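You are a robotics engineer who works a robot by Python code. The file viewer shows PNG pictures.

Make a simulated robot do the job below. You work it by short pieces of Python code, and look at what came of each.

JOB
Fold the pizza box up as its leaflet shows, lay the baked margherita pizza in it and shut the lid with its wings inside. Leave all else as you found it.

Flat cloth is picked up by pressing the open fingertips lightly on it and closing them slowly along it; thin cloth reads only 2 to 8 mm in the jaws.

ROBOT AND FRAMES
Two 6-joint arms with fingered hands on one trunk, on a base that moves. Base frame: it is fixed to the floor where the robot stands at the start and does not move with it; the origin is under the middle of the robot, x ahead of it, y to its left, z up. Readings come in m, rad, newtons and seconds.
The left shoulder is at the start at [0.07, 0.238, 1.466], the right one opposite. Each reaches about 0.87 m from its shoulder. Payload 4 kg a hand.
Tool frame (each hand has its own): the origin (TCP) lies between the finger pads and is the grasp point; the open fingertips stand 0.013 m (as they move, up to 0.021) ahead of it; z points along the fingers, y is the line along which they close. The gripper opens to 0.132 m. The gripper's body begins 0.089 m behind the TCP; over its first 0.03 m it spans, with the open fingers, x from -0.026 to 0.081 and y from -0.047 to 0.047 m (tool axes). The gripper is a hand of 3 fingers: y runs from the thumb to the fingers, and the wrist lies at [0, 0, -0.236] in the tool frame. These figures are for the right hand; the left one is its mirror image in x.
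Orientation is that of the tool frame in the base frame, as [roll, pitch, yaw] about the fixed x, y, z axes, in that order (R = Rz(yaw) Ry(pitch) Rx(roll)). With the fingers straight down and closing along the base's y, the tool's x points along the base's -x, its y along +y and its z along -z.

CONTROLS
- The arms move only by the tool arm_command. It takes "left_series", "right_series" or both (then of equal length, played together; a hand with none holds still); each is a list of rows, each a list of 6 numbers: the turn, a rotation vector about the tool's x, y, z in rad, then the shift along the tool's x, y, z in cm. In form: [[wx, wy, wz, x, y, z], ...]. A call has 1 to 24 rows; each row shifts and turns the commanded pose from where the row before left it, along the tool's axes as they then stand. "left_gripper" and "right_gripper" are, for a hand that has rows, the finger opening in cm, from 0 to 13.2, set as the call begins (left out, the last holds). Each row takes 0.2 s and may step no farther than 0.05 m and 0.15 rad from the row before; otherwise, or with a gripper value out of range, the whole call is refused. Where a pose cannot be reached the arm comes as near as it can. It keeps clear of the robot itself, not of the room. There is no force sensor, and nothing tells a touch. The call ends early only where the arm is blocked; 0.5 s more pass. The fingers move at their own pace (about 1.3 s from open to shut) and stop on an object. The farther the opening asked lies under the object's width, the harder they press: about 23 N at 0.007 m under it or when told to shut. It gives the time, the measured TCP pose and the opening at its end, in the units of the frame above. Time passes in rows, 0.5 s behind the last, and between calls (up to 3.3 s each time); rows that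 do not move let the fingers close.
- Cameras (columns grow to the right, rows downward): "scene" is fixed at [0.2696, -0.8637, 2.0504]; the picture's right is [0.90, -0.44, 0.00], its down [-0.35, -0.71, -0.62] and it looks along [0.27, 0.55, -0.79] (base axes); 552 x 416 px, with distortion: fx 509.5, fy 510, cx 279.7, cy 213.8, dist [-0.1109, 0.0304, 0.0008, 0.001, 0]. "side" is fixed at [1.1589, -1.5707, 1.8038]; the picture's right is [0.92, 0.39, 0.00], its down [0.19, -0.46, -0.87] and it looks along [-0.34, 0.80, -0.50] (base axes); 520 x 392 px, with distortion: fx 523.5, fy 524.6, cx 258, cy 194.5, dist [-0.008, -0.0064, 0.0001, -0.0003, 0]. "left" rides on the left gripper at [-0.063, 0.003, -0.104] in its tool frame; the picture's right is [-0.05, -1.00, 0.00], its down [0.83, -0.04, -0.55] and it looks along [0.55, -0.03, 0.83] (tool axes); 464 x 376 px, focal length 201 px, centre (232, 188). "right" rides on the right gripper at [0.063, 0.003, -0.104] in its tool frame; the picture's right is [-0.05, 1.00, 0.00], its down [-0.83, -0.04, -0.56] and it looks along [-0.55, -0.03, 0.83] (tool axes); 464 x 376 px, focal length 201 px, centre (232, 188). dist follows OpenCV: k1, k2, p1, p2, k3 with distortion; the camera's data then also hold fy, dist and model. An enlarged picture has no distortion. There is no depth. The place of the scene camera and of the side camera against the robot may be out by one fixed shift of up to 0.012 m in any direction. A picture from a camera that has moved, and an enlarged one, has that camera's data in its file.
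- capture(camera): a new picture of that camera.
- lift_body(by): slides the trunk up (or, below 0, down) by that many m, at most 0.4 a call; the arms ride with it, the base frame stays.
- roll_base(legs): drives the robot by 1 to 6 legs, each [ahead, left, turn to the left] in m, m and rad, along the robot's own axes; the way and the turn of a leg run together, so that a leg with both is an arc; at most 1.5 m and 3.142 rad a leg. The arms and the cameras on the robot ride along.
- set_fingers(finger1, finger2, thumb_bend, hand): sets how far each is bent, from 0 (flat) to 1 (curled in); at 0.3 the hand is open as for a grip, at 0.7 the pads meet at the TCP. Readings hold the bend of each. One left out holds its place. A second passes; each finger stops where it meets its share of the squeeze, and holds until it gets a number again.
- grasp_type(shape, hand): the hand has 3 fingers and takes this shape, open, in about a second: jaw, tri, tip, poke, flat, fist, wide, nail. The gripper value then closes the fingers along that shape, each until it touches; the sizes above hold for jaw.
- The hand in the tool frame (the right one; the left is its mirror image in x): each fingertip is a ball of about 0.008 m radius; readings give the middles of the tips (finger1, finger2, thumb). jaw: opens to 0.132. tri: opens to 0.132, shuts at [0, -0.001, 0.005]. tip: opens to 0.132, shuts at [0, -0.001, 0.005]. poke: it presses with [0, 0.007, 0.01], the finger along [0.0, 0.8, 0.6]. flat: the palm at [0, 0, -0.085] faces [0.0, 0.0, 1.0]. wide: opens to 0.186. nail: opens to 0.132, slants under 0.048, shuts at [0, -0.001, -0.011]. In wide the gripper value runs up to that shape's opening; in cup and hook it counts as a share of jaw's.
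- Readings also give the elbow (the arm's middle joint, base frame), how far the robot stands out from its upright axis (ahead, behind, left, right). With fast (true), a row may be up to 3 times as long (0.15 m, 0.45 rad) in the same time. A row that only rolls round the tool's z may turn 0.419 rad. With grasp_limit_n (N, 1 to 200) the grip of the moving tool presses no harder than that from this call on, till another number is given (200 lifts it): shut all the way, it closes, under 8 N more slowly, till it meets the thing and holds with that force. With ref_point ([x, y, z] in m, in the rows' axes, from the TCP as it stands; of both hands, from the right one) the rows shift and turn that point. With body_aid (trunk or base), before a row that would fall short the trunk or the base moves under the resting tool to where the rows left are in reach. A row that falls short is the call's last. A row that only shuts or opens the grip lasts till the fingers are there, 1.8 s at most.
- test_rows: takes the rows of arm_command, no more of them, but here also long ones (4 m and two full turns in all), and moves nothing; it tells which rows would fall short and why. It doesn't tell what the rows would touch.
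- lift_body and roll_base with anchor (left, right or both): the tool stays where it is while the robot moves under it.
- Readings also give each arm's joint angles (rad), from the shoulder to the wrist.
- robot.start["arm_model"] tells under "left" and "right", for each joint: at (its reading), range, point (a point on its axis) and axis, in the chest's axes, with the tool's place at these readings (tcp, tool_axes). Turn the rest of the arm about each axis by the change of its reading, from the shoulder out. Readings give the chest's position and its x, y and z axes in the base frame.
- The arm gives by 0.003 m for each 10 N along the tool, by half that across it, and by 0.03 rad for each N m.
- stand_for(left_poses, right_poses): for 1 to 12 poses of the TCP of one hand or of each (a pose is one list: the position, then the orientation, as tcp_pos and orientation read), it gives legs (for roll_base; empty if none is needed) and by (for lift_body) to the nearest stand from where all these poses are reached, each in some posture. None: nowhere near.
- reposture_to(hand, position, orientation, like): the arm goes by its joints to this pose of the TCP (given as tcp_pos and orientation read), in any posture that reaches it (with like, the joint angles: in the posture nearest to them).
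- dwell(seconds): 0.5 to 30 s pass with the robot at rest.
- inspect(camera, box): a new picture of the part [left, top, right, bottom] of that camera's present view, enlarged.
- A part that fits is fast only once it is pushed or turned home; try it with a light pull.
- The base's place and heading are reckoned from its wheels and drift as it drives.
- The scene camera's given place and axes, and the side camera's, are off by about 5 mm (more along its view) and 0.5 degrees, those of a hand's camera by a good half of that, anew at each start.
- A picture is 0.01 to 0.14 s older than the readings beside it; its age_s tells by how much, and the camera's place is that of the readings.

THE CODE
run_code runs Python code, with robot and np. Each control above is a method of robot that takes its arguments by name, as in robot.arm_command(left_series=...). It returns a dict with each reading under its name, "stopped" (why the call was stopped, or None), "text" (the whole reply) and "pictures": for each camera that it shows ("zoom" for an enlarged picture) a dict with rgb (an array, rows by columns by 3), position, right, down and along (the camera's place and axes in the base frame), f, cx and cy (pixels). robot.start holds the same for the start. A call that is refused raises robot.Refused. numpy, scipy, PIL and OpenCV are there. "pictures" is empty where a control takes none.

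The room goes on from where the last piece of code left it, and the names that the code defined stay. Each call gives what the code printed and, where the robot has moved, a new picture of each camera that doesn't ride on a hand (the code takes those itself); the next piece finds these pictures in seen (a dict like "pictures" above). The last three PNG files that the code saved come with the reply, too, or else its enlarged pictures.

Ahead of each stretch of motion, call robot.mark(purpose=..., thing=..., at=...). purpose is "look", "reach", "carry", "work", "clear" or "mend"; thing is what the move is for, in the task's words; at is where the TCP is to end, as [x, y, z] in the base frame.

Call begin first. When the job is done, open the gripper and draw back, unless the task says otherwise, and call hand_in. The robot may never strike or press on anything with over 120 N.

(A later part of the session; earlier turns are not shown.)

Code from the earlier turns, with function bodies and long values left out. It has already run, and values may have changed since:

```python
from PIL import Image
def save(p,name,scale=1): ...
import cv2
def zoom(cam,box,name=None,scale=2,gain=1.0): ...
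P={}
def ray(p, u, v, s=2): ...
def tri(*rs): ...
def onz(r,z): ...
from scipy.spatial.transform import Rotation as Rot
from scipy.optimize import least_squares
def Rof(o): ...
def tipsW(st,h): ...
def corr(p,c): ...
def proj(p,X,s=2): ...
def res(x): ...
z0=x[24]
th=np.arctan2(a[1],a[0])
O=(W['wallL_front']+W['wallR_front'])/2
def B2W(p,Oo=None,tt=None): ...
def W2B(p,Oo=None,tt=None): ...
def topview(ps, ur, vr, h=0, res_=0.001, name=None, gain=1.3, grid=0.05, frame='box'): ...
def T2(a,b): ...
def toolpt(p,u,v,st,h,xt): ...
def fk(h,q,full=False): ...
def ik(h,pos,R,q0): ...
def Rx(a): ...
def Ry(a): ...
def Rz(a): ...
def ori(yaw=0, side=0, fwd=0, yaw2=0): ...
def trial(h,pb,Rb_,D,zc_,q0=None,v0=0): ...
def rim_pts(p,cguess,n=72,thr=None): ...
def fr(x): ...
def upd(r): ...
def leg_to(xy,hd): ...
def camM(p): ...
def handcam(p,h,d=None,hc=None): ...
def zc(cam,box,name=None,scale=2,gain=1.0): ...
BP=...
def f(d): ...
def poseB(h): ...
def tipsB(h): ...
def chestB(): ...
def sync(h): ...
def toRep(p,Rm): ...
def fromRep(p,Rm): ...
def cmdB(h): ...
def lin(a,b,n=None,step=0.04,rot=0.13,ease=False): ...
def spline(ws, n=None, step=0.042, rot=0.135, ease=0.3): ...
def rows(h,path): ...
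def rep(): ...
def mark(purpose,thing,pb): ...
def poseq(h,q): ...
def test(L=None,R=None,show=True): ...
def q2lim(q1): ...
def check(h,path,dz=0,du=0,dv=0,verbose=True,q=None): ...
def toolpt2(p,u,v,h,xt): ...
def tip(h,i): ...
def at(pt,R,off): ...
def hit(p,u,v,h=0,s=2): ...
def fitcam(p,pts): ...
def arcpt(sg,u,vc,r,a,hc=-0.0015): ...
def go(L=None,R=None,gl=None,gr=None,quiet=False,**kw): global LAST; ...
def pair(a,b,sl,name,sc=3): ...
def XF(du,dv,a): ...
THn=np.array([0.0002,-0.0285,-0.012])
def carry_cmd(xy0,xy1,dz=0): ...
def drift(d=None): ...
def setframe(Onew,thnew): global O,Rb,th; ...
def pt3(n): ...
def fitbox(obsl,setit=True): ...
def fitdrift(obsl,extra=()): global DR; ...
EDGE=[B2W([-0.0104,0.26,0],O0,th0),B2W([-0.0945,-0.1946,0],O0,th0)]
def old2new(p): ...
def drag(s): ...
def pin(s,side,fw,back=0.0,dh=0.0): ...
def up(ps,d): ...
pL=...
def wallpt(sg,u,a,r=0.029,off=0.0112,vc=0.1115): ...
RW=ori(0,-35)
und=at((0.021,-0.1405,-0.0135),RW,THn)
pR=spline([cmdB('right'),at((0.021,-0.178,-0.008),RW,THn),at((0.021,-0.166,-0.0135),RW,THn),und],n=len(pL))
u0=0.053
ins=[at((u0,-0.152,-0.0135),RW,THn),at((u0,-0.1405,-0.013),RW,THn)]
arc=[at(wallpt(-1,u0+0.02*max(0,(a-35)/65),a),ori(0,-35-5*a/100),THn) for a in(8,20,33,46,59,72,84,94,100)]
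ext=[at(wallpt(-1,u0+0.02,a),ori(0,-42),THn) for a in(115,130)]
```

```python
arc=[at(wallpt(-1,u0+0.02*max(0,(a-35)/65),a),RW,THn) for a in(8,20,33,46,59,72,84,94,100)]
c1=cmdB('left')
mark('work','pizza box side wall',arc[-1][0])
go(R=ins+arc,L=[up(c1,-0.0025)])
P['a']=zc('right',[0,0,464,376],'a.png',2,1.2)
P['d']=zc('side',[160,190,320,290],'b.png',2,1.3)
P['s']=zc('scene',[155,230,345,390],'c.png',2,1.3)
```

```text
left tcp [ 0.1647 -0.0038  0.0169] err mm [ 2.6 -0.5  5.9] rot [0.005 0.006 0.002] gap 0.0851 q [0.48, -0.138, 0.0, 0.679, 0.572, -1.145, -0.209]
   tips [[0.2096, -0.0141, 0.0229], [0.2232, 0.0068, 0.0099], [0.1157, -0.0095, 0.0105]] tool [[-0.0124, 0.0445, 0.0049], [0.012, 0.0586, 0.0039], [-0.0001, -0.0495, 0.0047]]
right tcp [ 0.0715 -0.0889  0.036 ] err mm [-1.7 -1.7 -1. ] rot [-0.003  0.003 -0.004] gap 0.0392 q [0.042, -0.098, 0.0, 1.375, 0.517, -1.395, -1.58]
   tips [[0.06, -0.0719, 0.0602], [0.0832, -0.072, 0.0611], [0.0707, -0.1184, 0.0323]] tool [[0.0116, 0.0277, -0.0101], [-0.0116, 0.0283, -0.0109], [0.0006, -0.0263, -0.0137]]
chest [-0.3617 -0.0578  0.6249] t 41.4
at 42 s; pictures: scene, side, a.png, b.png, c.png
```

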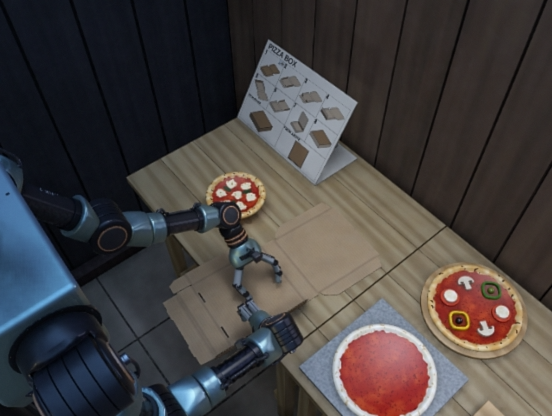

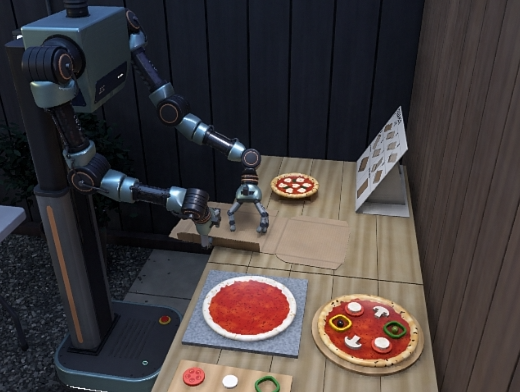

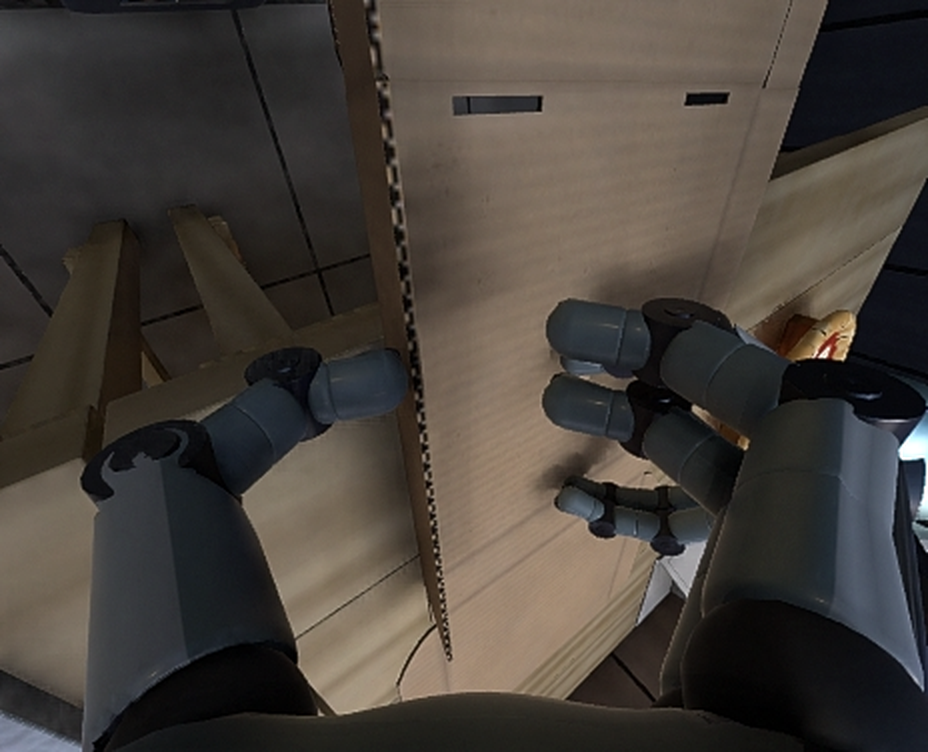

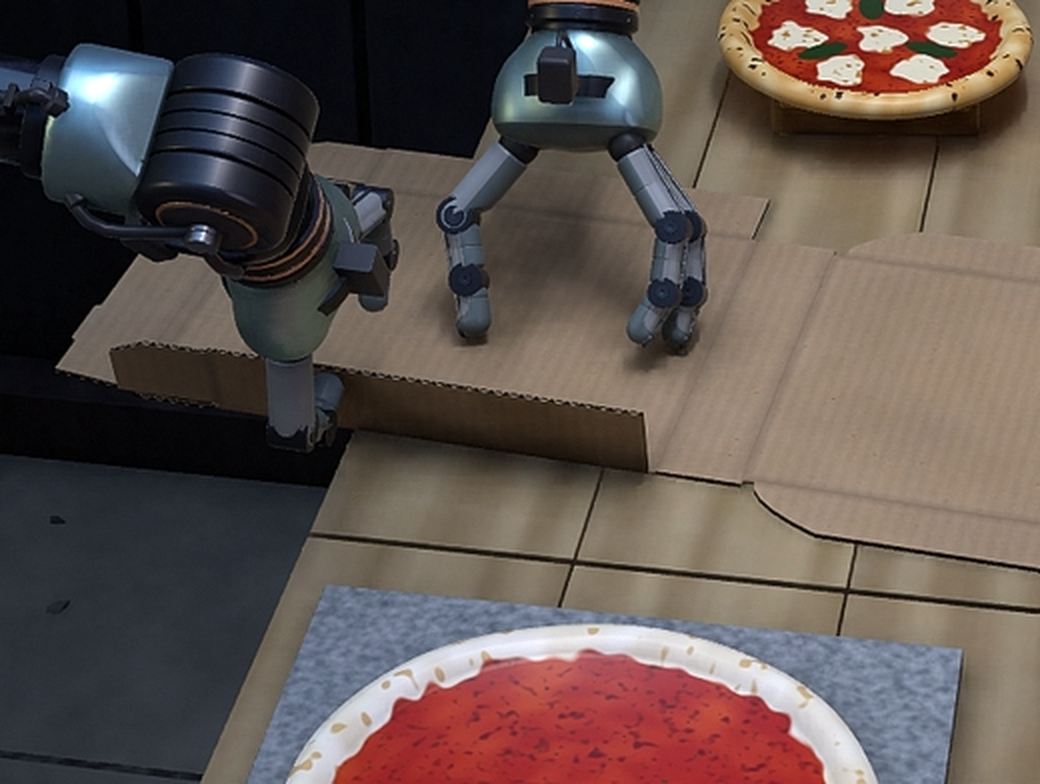

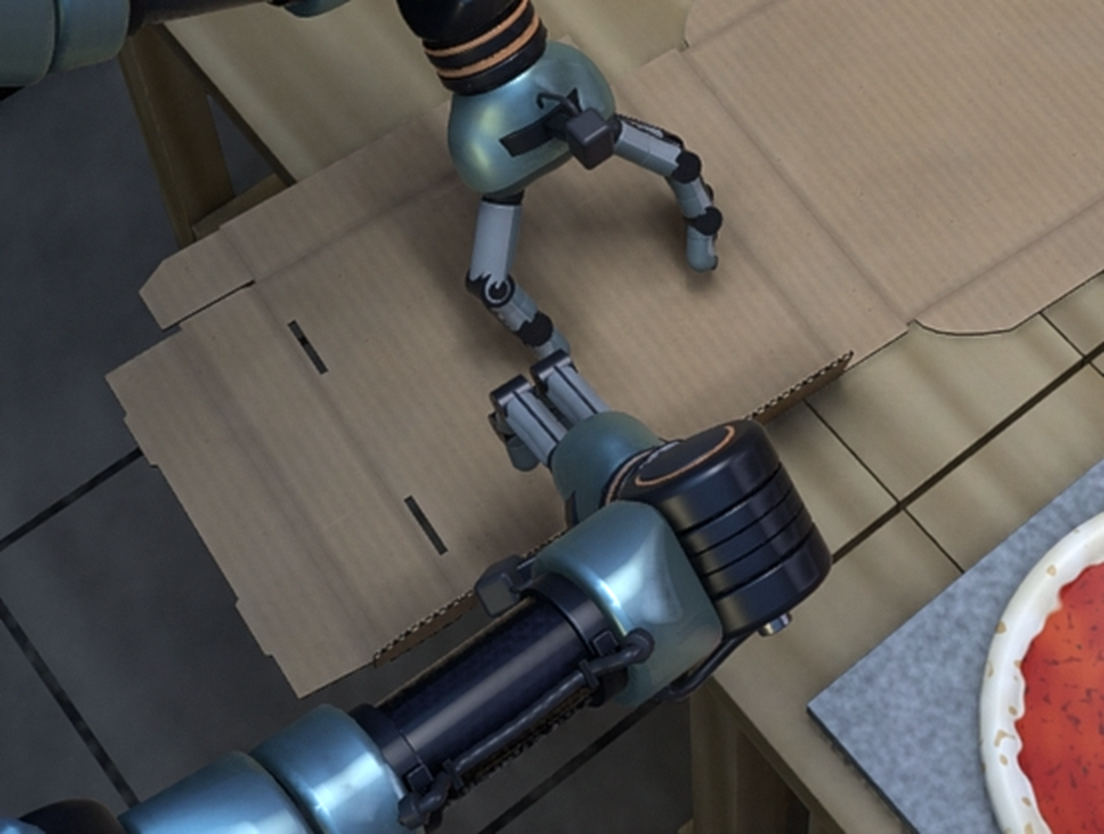

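```python
HH=-0.0013
PAN={ # parent, hinge point (u,v), axis, outline
 'base':(None,None,None,[(-0.002,-0.1115),(-0.002,0.1115),(0.229,0.1115),(0.229,-0.1115)]),
 'wR':('base',(0,-0.1115),(-1,0,0),[(0,-0.1115),(0,-0.1542),(0.2267,-0.1542),(0.2267,-0.1115)]),
 'wL':('base',(0,0.1115),(1,0,0),[(0,0.1115),(0,0.1542),(0.2267,0.1542),(0.2267,0.1115)]),
 'eR':('wR',(0,0),(0,1,0),[(0,-0.115),(-0.0553,-0.115),(-0.0553,-0.1429),(-0.0357,-0.1526),(0,-0.1526)]),
 'eL':('wL',(0,0),(0,1,0),[(0,0.115),(-0.0553,0.115),(-0.0553,0.1429),(-0.0357,0.1526),(0,0.1526)]),
 'f1':('base',(-0.002,0),(0,1,0),[(-0.002,-0.1123),(-0.0467,-0.1123),(-0.0467,0.1123),(-0.002,0.1123)]),
 'f2':('f1',(-0.0455,0),(0,1,0),[(-0.0455,-0.109),(-0.052,-0.109),(-0.052,0.109),(-0.0455,0.109)]),
 'f3':('f2',(-0.052,0),(0,1,0),[(-0.052,-0.1085),(-0.0935,-0.1056),(-0.0935,-0.079),(-0.0965,-0.0775),(-0.0965,-0.046),(-0.0935,-0.044),(-0.0935,0.044),(-0.0965,0.046),(-0.0965,0.0775),(-0.0935,0.079),(-0.0935,0.1056),(-0.052,0.1085)]),
 'bk':('base',(0.229,0),(0,-1,0),[(0.229,-0.1115),(0.274,-0.1115),(0.274,0.1115),(0.229,0.1115)]),
 'lid':('bk',(0.274,0),(0,-1,0),[(0.274,-0.1075),(0.4965,-0.1075),(0.4965,0.1075),(0.274,0.1075)]),
 'gR':('lid',(0,-0.1065),(-1,0,0),[(0.28,-0.1075),(0.283,-0.118),(0.296,-0.130),(0.318,-0.1417),(0.4767,-0.1417),(0.490,-0.1075)]),
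 'gL':('lid',(0,0.1065),(1,0,0),[(0.28,0.1075),(0.283,0.118),(0.296,0.130),(0.318,0.1417),(0.4767,0.1417),(0.490,0.1075)])}
ANG={k:0.0 for k in PAN if k!='base'}
def PM(pan,u,v,h=HH,A=None):
    A=ANG if A is None else A; p=np.array([u,v,h],float)
    while PAN[pan][0]:
        par,hp,ax,_=PAN[pan]; c=np.array([hp[0],hp[1],HH])
        p=c+Rot.from_rotvec(np.array(ax,float)*np.radians(A[pan])).apply(p-c); pan=par
    return p
def fitm(obsl,free,pose=True,setit=True):
    def unpack(x):
        A=dict(ANG); A.update(zip(free,x[3:])); return A
    def f(x):
        A=unpack(x); r=[]
        for p,m,u,v in obsl:
            X=pt3(m) if isinstance(m,str) else PM(*m,A=A) if len(m)==4 else PM(*m,A=A)
            r+=list(proj(p,B2W(X,np.r_[x[:2],z0],x[2]))-[u,v])
        w=1 if pose else 1e4
        return np.r_[r,w*(x[:2]-O[:2])/0.02,w*(x[2]-th)/0.1]
    s=least_squares(f,np.r_[O[:2],th,[ANG[k] for k in free]],x_scale=[0.001,0.001,0.005]+[1]*len(free))
    print('box moved',W2B(np.r_[s.x[:2],z0]),'%.2f'%np.degrees(s.x[2]-th),{k:round(float(a),1) for k,a in zip(free,s.x[3:])},'res',np.round(s.fun[:-3],1))
    if setit: setframe(np.r_[s.x[:2],z0],s.x[2]); ANG.update(unpack(s.x))
def overlay(p,name,gain=1.3,A=None,s=2):
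    im=cv2.resize(np.clip(p['rgb'].astype(float)*gain,0,255).astype(np.uint8),None,fx=s,fy=s,interpolation=cv2.INTER_CUBIC)
    for k,(par,hp,ax,ol) in PAN.items():
        X=[PM(k,u,v,HH,A) for u,v in ol]; X=np.array(X+[X[0]])
        for a,b in zip(X[:-1],X[1:]):
            seg=B2W(a+np.linspace(0,1,12)[:,None]*(b-a)); ok=(seg-p['position'])@p['along']>0.02
            if ok.sum()>1: cv2.polylines(im,[np.clip(proj(p,seg[ok],s)*16,-1e6,1e6).astype(np.int32)],False,(0,255,0),1,cv2.LINE_AA,4)
    Image.fromarray(im).save(name)
ANG['wR']=90
fitm([(P['s'],'wallL_back',568,38),(P['s'],'sLo',295,319),(P['s'],'sRo',448,551),(P['s'],'wallL_front',218,228),(P['s'],'earL_in',163,330),(P['s'],'backR',909,329),(P['s'],('wR',0.2267,-0.1542),851,353),
      (P['s'],('eR',-0.0553,-0.1429),376,658),(P['d'],'wallL_back',768,200),(P['d'],'backR',741,483),(P['d'],('wR',0.2267,-0.1542),641,412),(P['d'],('eR',-0.0553,-0.1429),111,350),(P['d'],('eR',-0.0357,-0.1526),143,344),
      (P['s'],('f3',-0.0935,0.1056,0),105,377),(P['s'],('f3',-0.0935,-0.1056,0),301,697),(P['d'],('f3',-0.0935,-0.1056,0),56,369)],['wR','eR','f1'])
overlay(P['a'],'a.png'); overlay(P['d'],'b.png'); rep()
```

```text
box moved [0.0091 0.0121 0.    ] -1.60 {'wR': 76.5, 'eR': -1.0, 'f1': 1.5} res [-0.8 -2.2 -0.6  1.1  0.3  0.6  1.6 -0.6 -1.  -0.1  0.2  0.7  0.9 -0.9  0.1 -0.1  0.8 -0.3  0.2  0.3  2.2  1.8 -1.2  0.5 -0.2 -1.7 -0.3  0.4 -1.8
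  1.8  0.2 -0.9]
left tcp [ 0.1559 -0.0116  0.0169] err mm [ 2.6 -0.4  5.9] rot [0.005 0.006 0.002] gap 0.0851 q [0.48, -0.138, 0.0, 0.679, 0.572, -1.145, -0.209]
   tips [[0.2011, -0.0206, 0.0229], [0.2142, 0.0007, 0.0099], [0.1071, -0.0186, 0.0105]] tool [[-0.0124, 0.0445, 0.0049], [0.012, 0.0586, 0.0039], [-0.0001, -0.0495, 0.0047]]
right tcp [ 0.0651 -0.0993  0.036 ] err mm [-1.7 -1.7 -1. ] rot [-0.003  0.003 -0.004] gap 0.0392 q [0.042, -0.098, 0.0, 1.375, 0.517, -1.395, -1.58]
   tips [[0.0532, -0.0826, 0.0602], [0.0764, -0.082, 0.0611], [0.0652, -0.1287, 0.0323]] tool [[0.0116, 0.0277, -0.0101], [-0.0116, 0.0283, -0.0109], [0.0006, -0.0263, -0.0137]]
chest [-0.3687 -0.0803  0.6249] t 41.4
at 42 s; pictures: a.png, b.png
```

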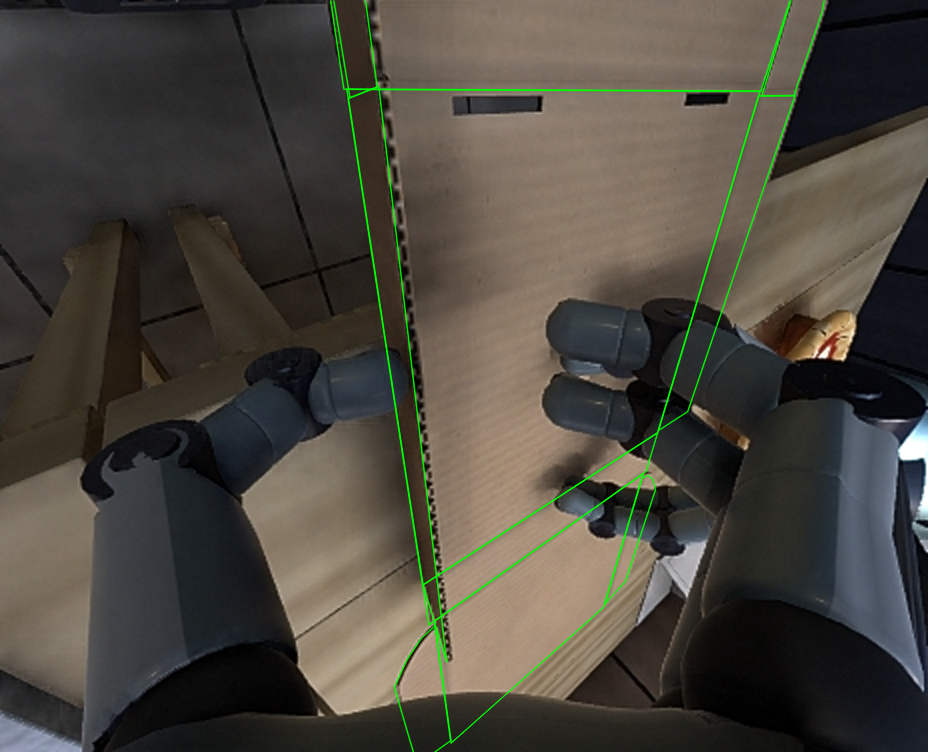

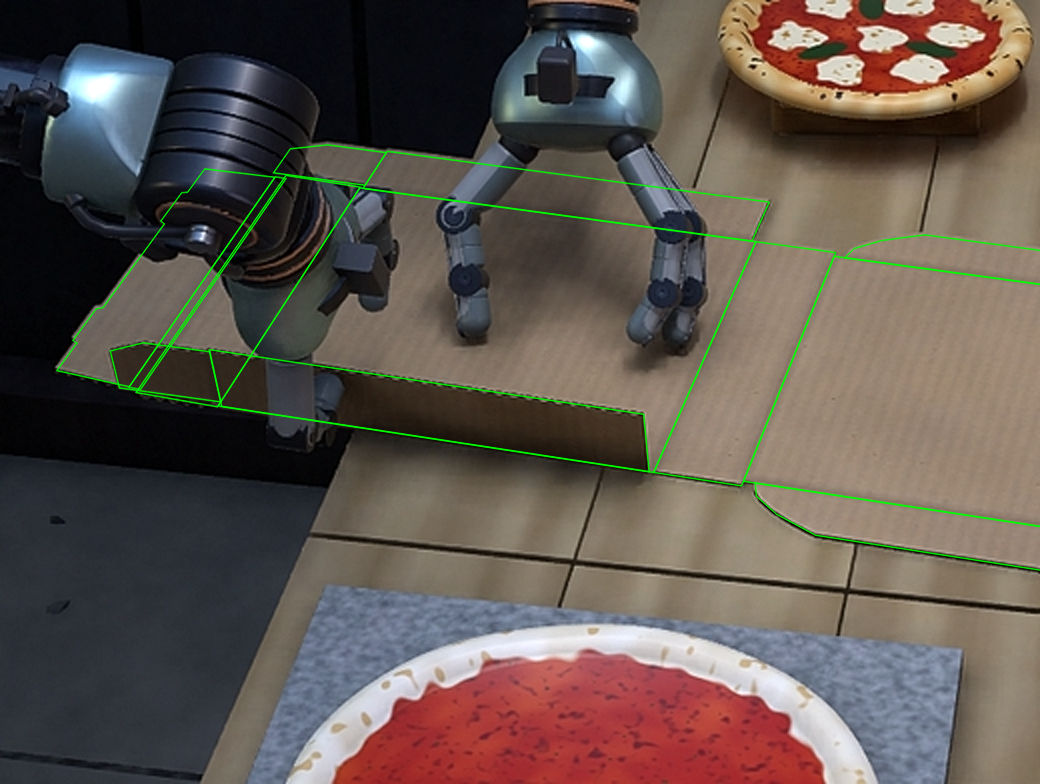

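```python
TH2=tip('right',2); print(tipsB('right')[2])
u1=0.066
arc=[at(wallpt(-1,u1,a,r=0.033),ori(0,-33),THn) for a in(92,102,112,121,128)]
check('right',arc)
c1=cmdB('left')
mark('work','pizza box side wall',arc[-1][0])
go(R=[cmdB('right')]+arc,L=[up(c1,-0.003)])
P['a']=zc('right',[0,0,464,376],'a.png',2,1.2)
P['d']=zc('side',[160,190,320,290],'b.png',2,1.3)
P['s']=zc('scene',[155,230,345,390],'c.png',2,1.3)
```

```text
[ 0.0652 -0.1287  0.0323]
right 5 err 0.0000 margin 0.22 chest -0.012 elbow 1.36 q [ 0.05 -0.18  0.    1.36  0.4  -1.37 -1.54]
NOT RUN right hand would fall short: row 5, 6 (row 5: the arm would meet the robot's body; short by 0.004 m and 0.0 rad; the last pose is in reach with the trunk moved by 0.05 m; with body_aid the robot looks for a place from which the rows are in reach)
left fingertips at the last pose, as now bent (base frame): [[0.563, -0.229, 0.816], [0.574, -0.207, 0.802], [0.473, -0.239, 0.804]]
right fingertips at the last pose, as now bent (base frame): [[0.426, -0.278, 0.865], [0.45, -0.276, 0.865], [0.444, -0.324, 0.839]]
at 42 s; pictures: scene, side, a.png, b.png, c.png
```

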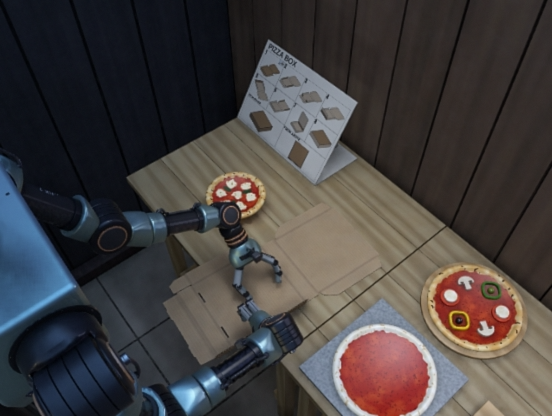

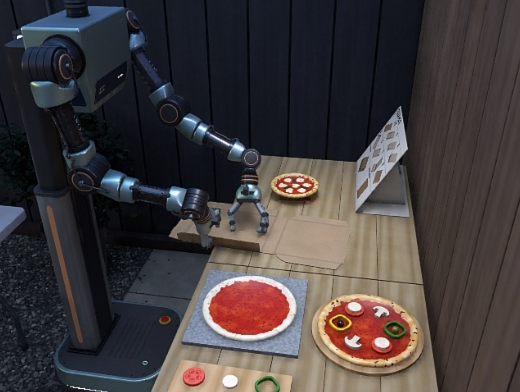

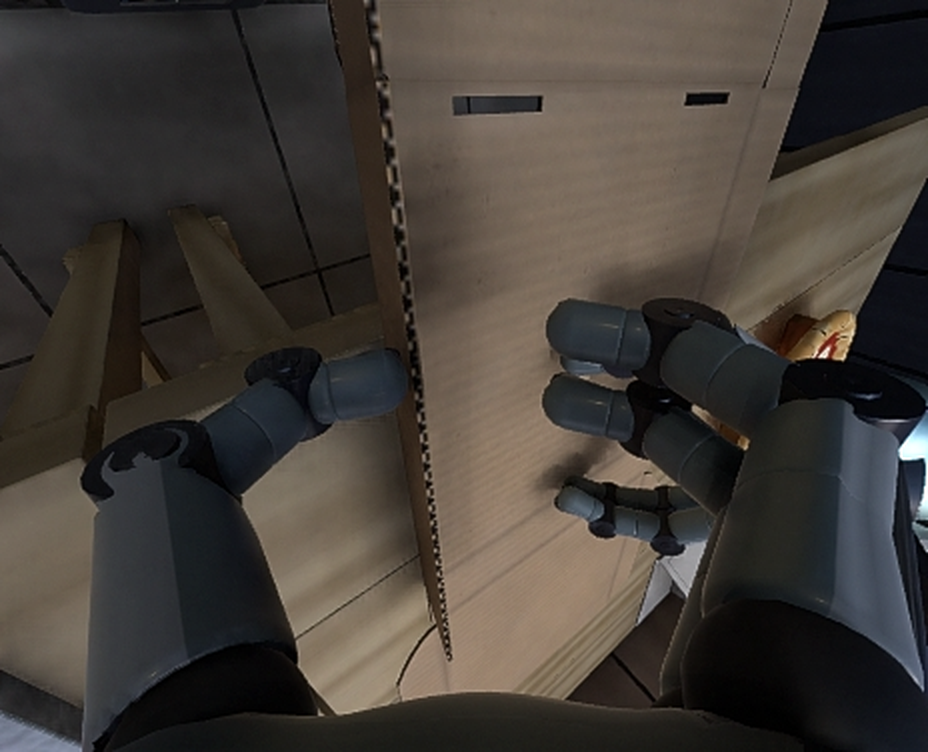

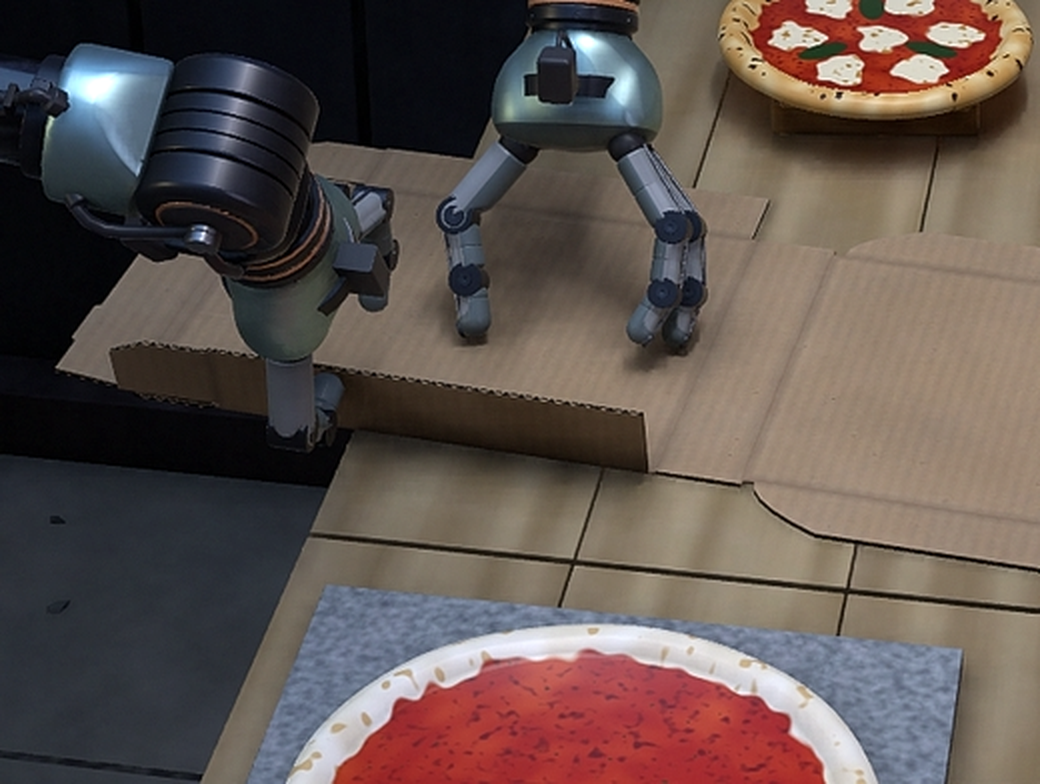

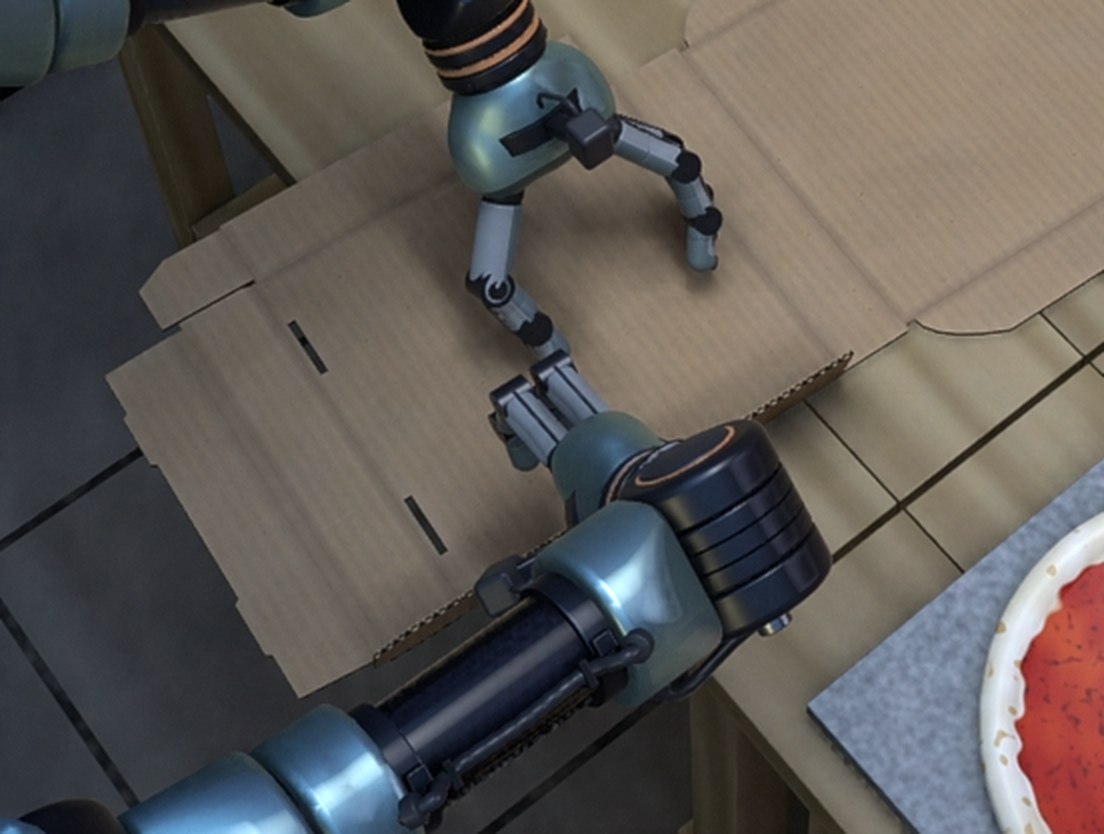

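```python
arc=[at(wallpt(-1,u1,a,r=0.033),ori(0,t_),THn) for a,t_ in((92,-35),(102,-36),(112,-37),(121,-38),(128,-39))]
check('right',arc)
go(R=[cmdB('right')]+arc,L=[up(c1,-0.003)])
P['a']=zc('right',[0,0,464,376],'a.png',2,1.2)
P['d']=zc('side',[160,190,320,290],'b.png',2,1.3)
P['s']=zc('scene',[155,230,345,390],'c.png',2,1.3)
```

```text
right 5 err 0.0000 margin 0.27 chest 0.040 elbow 1.34 q [ 0.05 -0.13  0.    1.34  0.56 -1.35 -1.58]
left tcp [ 0.1567 -0.0126  0.0154] err mm [ 3.3 -1.4  7.4] rot [0.    0.002 0.003] gap 0.085 q [0.496, -0.136, 0.0, 0.651, 0.583, -1.131, -0.222]
   tips [[0.2061, -0.0208, 0.0214], [0.211, -0.0004, 0.0074], [0.1075, -0.0189, 0.0102]] tool [[-0.0118, 0.0488, 0.005], [0.0127, 0.0546, 0.0045], [-0.0003, -0.0498, 0.0031]]
right tcp [ 0.0666 -0.0722  0.0442] err mm [ 0.4 -1.9  2.7] rot [-0.005  0.004 -0.003] gap 0.0396 q [0.045, -0.131, 0.0, 1.36, 0.553, -1.367, -1.573]
   tips [[0.0552, -0.0569, 0.0695], [0.0784, -0.057, 0.0704], [0.066, -0.1011, 0.0367]] tool [[0.0116, 0.0277, -0.0101], [-0.0116, 0.0283, -0.0109], [0.0005, -0.0272, -0.0122]]
chest [-0.3692 -0.0796  0.6255] t 43.1
at 43 s; pictures: scene, side, a.png, b.png, c.png
```

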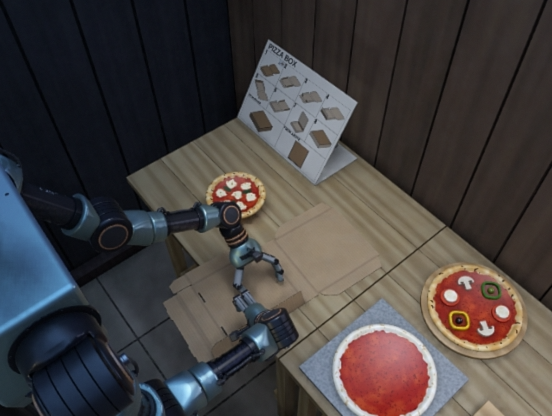

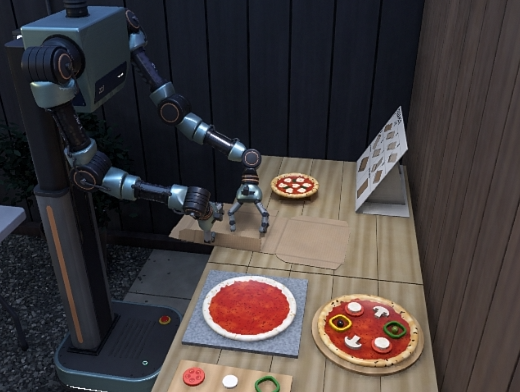

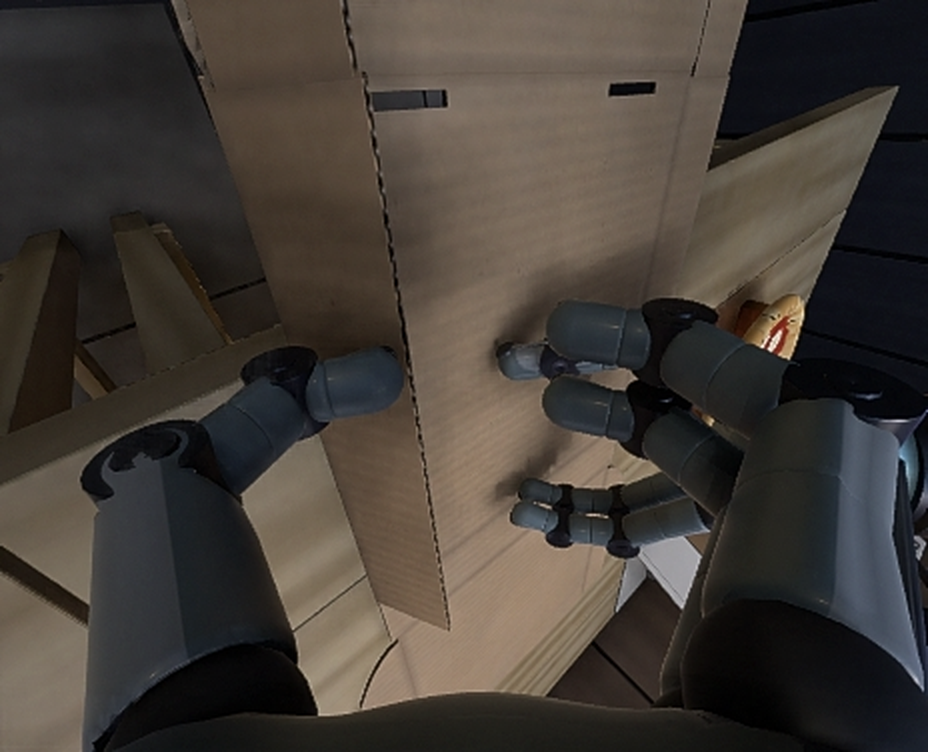

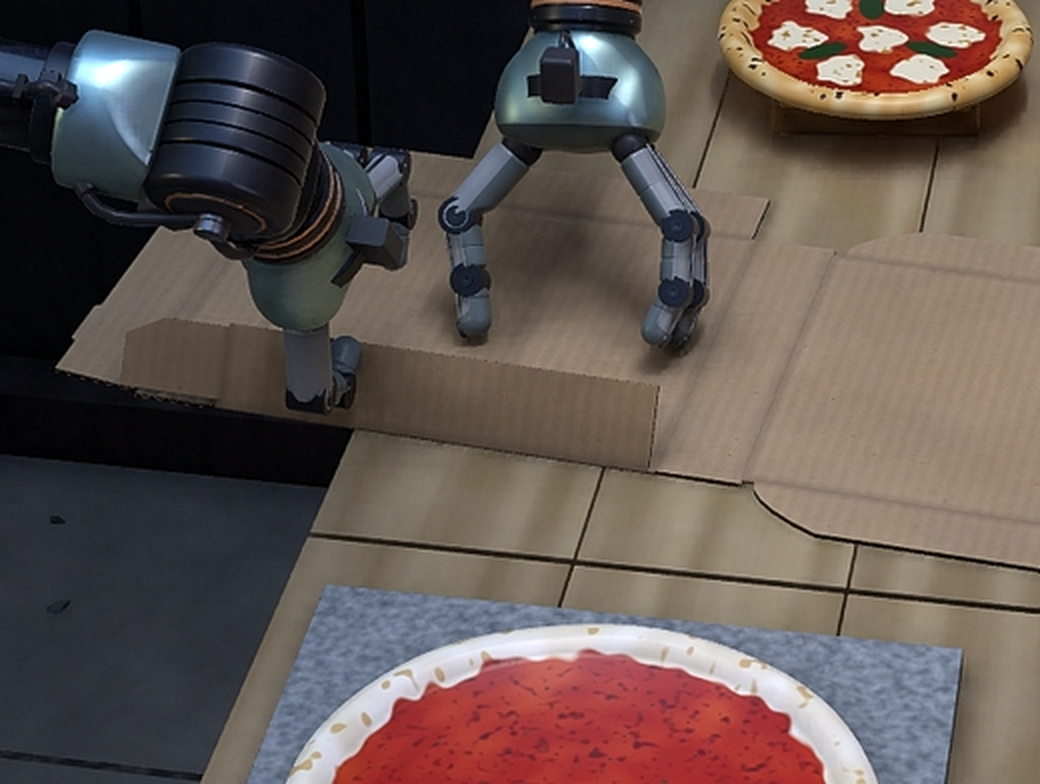

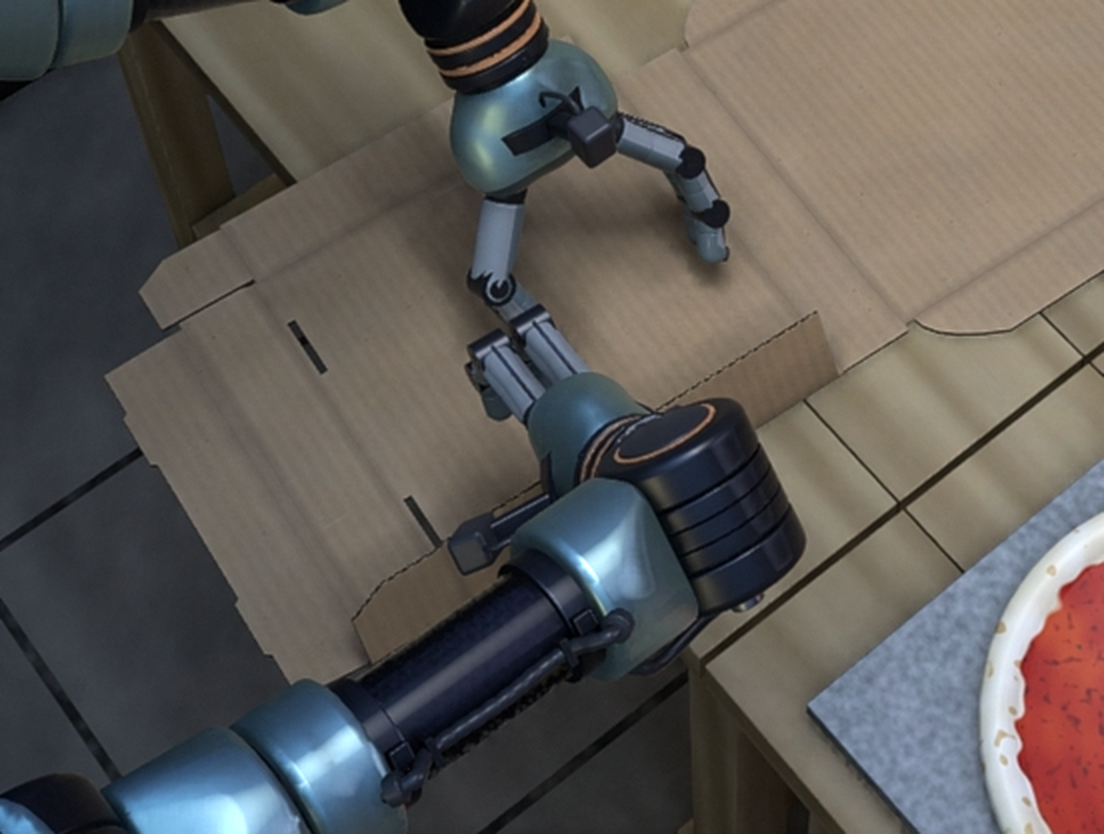

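```python
fitm([(P['s'],('wR',0.2267,-0.1542),816,313),(P['s'],('eR',-0.0553,-0.1429),353,620),(P['d'],('wR',0.2267,-0.1542),659,386),(P['d'],('eR',-0.0553,-0.1429),126,334),(P['a'],('wR',0.2267,-0.1542),449,630)],['wR','eR'],pose=False)
mark('clear','pizza box side wall',at((u1,-0.138,0.036),ori(0,-35),THn)[0])
go(R=spline([cmdB('right'),at((u1,-0.118,0.038),ori(0,-37),THn),at((u1,-0.138,0.036),ori(0,-35),THn)],n=3))
P['a']=zc('right',[0,0,464,376],'a.png',2,1.2)
P['s']=zc('scene',[155,230,345,390],'c.png',2,1.3)
```

```text
box moved [ 0. -0.  0.] 0.00 {'wR': 120.0, 'eR': -0.7} res [-0.  -0.9 -0.4  1.9  0.3  0.2  1.8 -3.5 -2.5 -0.6]
left tcp [ 0.1566 -0.0126  0.0154] err mm [ 3.2 -1.4  7.4] rot [0.    0.001 0.002] gap 0.085 q [0.494, -0.138, 0.0, 0.651, 0.585, -1.131, -0.222]
   tips [[0.206, -0.0208, 0.0214], [0.2109, -0.0005, 0.0075], [0.1074, -0.0189, 0.0102]] tool [[-0.0118, 0.0488, 0.005], [0.0127, 0.0546, 0.0045], [-0.0003, -0.0498, 0.0031]]
right tcp [ 0.0664 -0.107   0.0451] err mm [0.2 0.8 2.6] rot [-0.002 -0.002 -0.001] gap 0.0389 q [0.024, -0.082, 0.0, 1.422, 0.532, -1.405, -1.55]
   tips [[0.0548, -0.0901, 0.0692], [0.078, -0.09, 0.0703], [0.0662, -0.137, 0.0378]] tool [[0.0116, 0.0277, -0.0101], [-0.0116, 0.0283, -0.0109], [0.0002, -0.0288, -0.0112]]
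chest [-0.3704 -0.0786  0.625 ] t 44.3
at 44 s; pictures: scene, side, a.png, c.png
```

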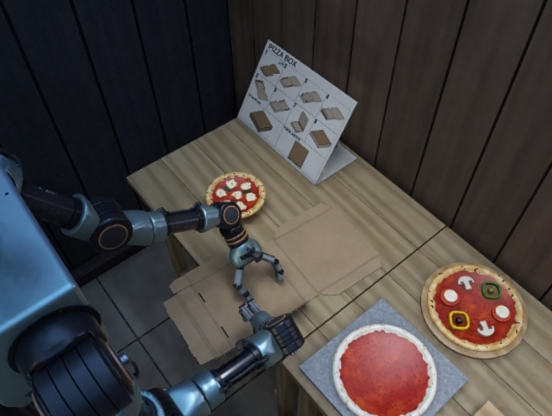

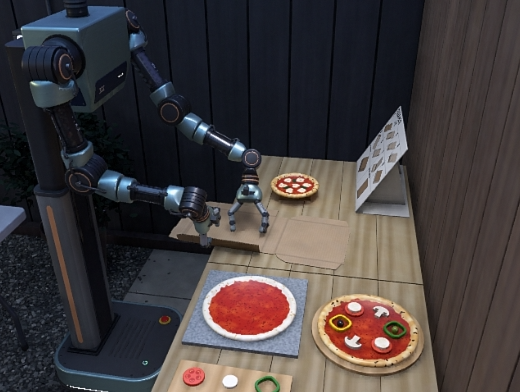

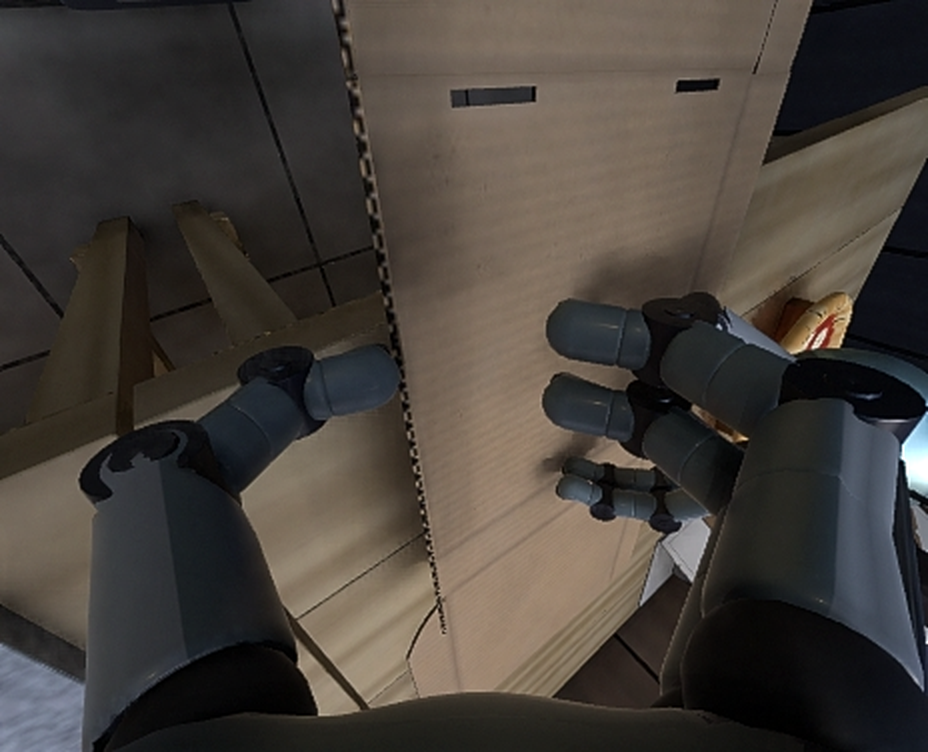

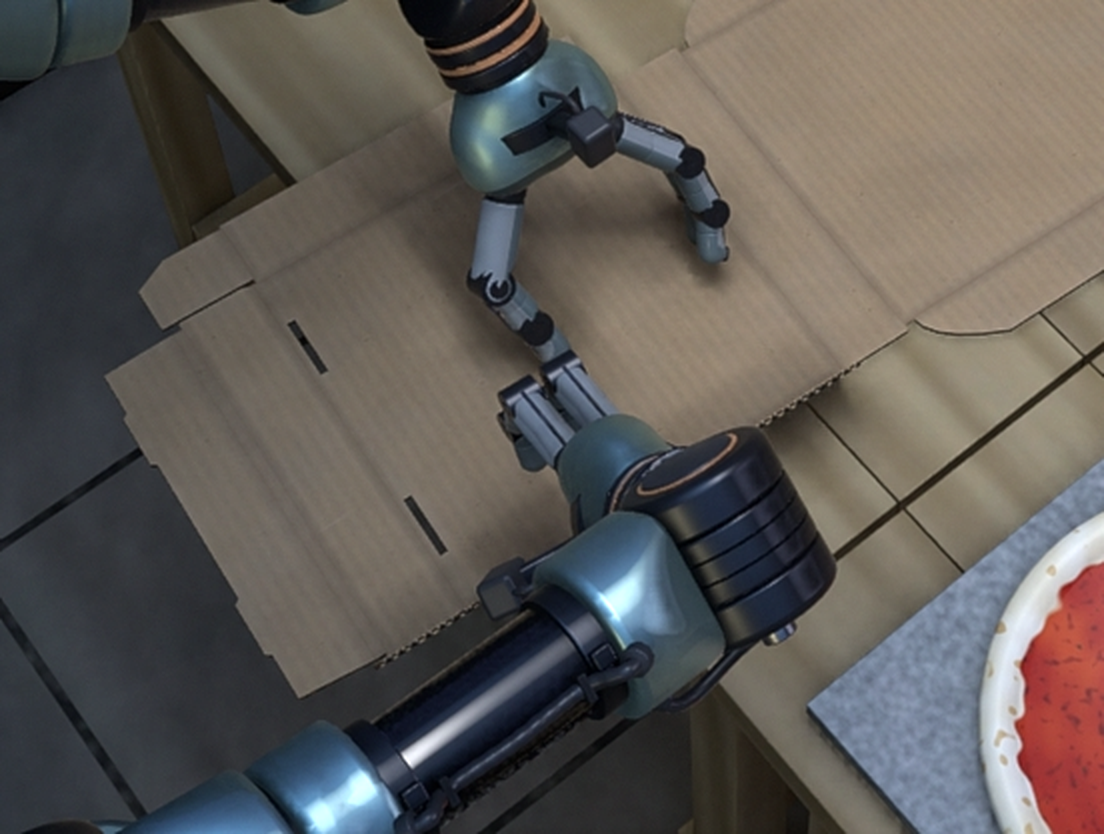

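```python
fitm([(P['s'],('wR',0.2267,-0.1542),860,364),(P['a'],('wR',0.2267,-0.1542),444,633)],['wR'],pose=False)
tg=at((u1,-0.158,0.022),ori(0,-33),THn)
mark('clear','pizza box side wall',tg[0])
go(R=spline([cmdB('right'),at((u1,-0.149,0.031),ori(0,-34),THn),tg],n=2))
P['a']=zc('right',[0,0,464,376],'a.png',2,1.2)
P['s']=zc('scene',[155,230,345,390],'c.png',2,1.3)
```

```text
box moved [0. 0. 0.] 0.00 {'wR': 67.9} res [-1.2 -1.3 -1.6  0.7]
left tcp [ 0.1567 -0.0126  0.0154] err mm [ 3.3 -1.4  7.4] rot [0.    0.001 0.002] gap 0.085 q [0.494, -0.138, 0.0, 0.651, 0.583, -1.131, -0.222]
   tips [[0.2061, -0.0208, 0.0214], [0.211, -0.0005, 0.0075], [0.1075, -0.0189, 0.0102]] tool [[-0.0118, 0.0488, 0.005], [0.0127, 0.0546, 0.0045], [-0.0003, -0.0498, 0.0031]]
right tcp [ 0.0657 -0.1273  0.0292] err mm [-0.5  0.3  1.8] rot [-0.001  0.003 -0.001] gap 0.0394 q [0.031, -0.047, 0.0, 1.381, 0.536, -1.382, -1.564]
   tips [[0.0542, -0.1095, 0.0528], [0.0774, -0.1095, 0.0537], [0.0648, -0.1584, 0.0239]] tool [[0.0116, 0.0277, -0.0101], [-0.0116, 0.0283, -0.0109], [0.0009, -0.029, -0.0124]]
chest [-0.3703 -0.0786  0.625 ] t 45.2
at 45 s; pictures: scene, side, a.png, c.png
```

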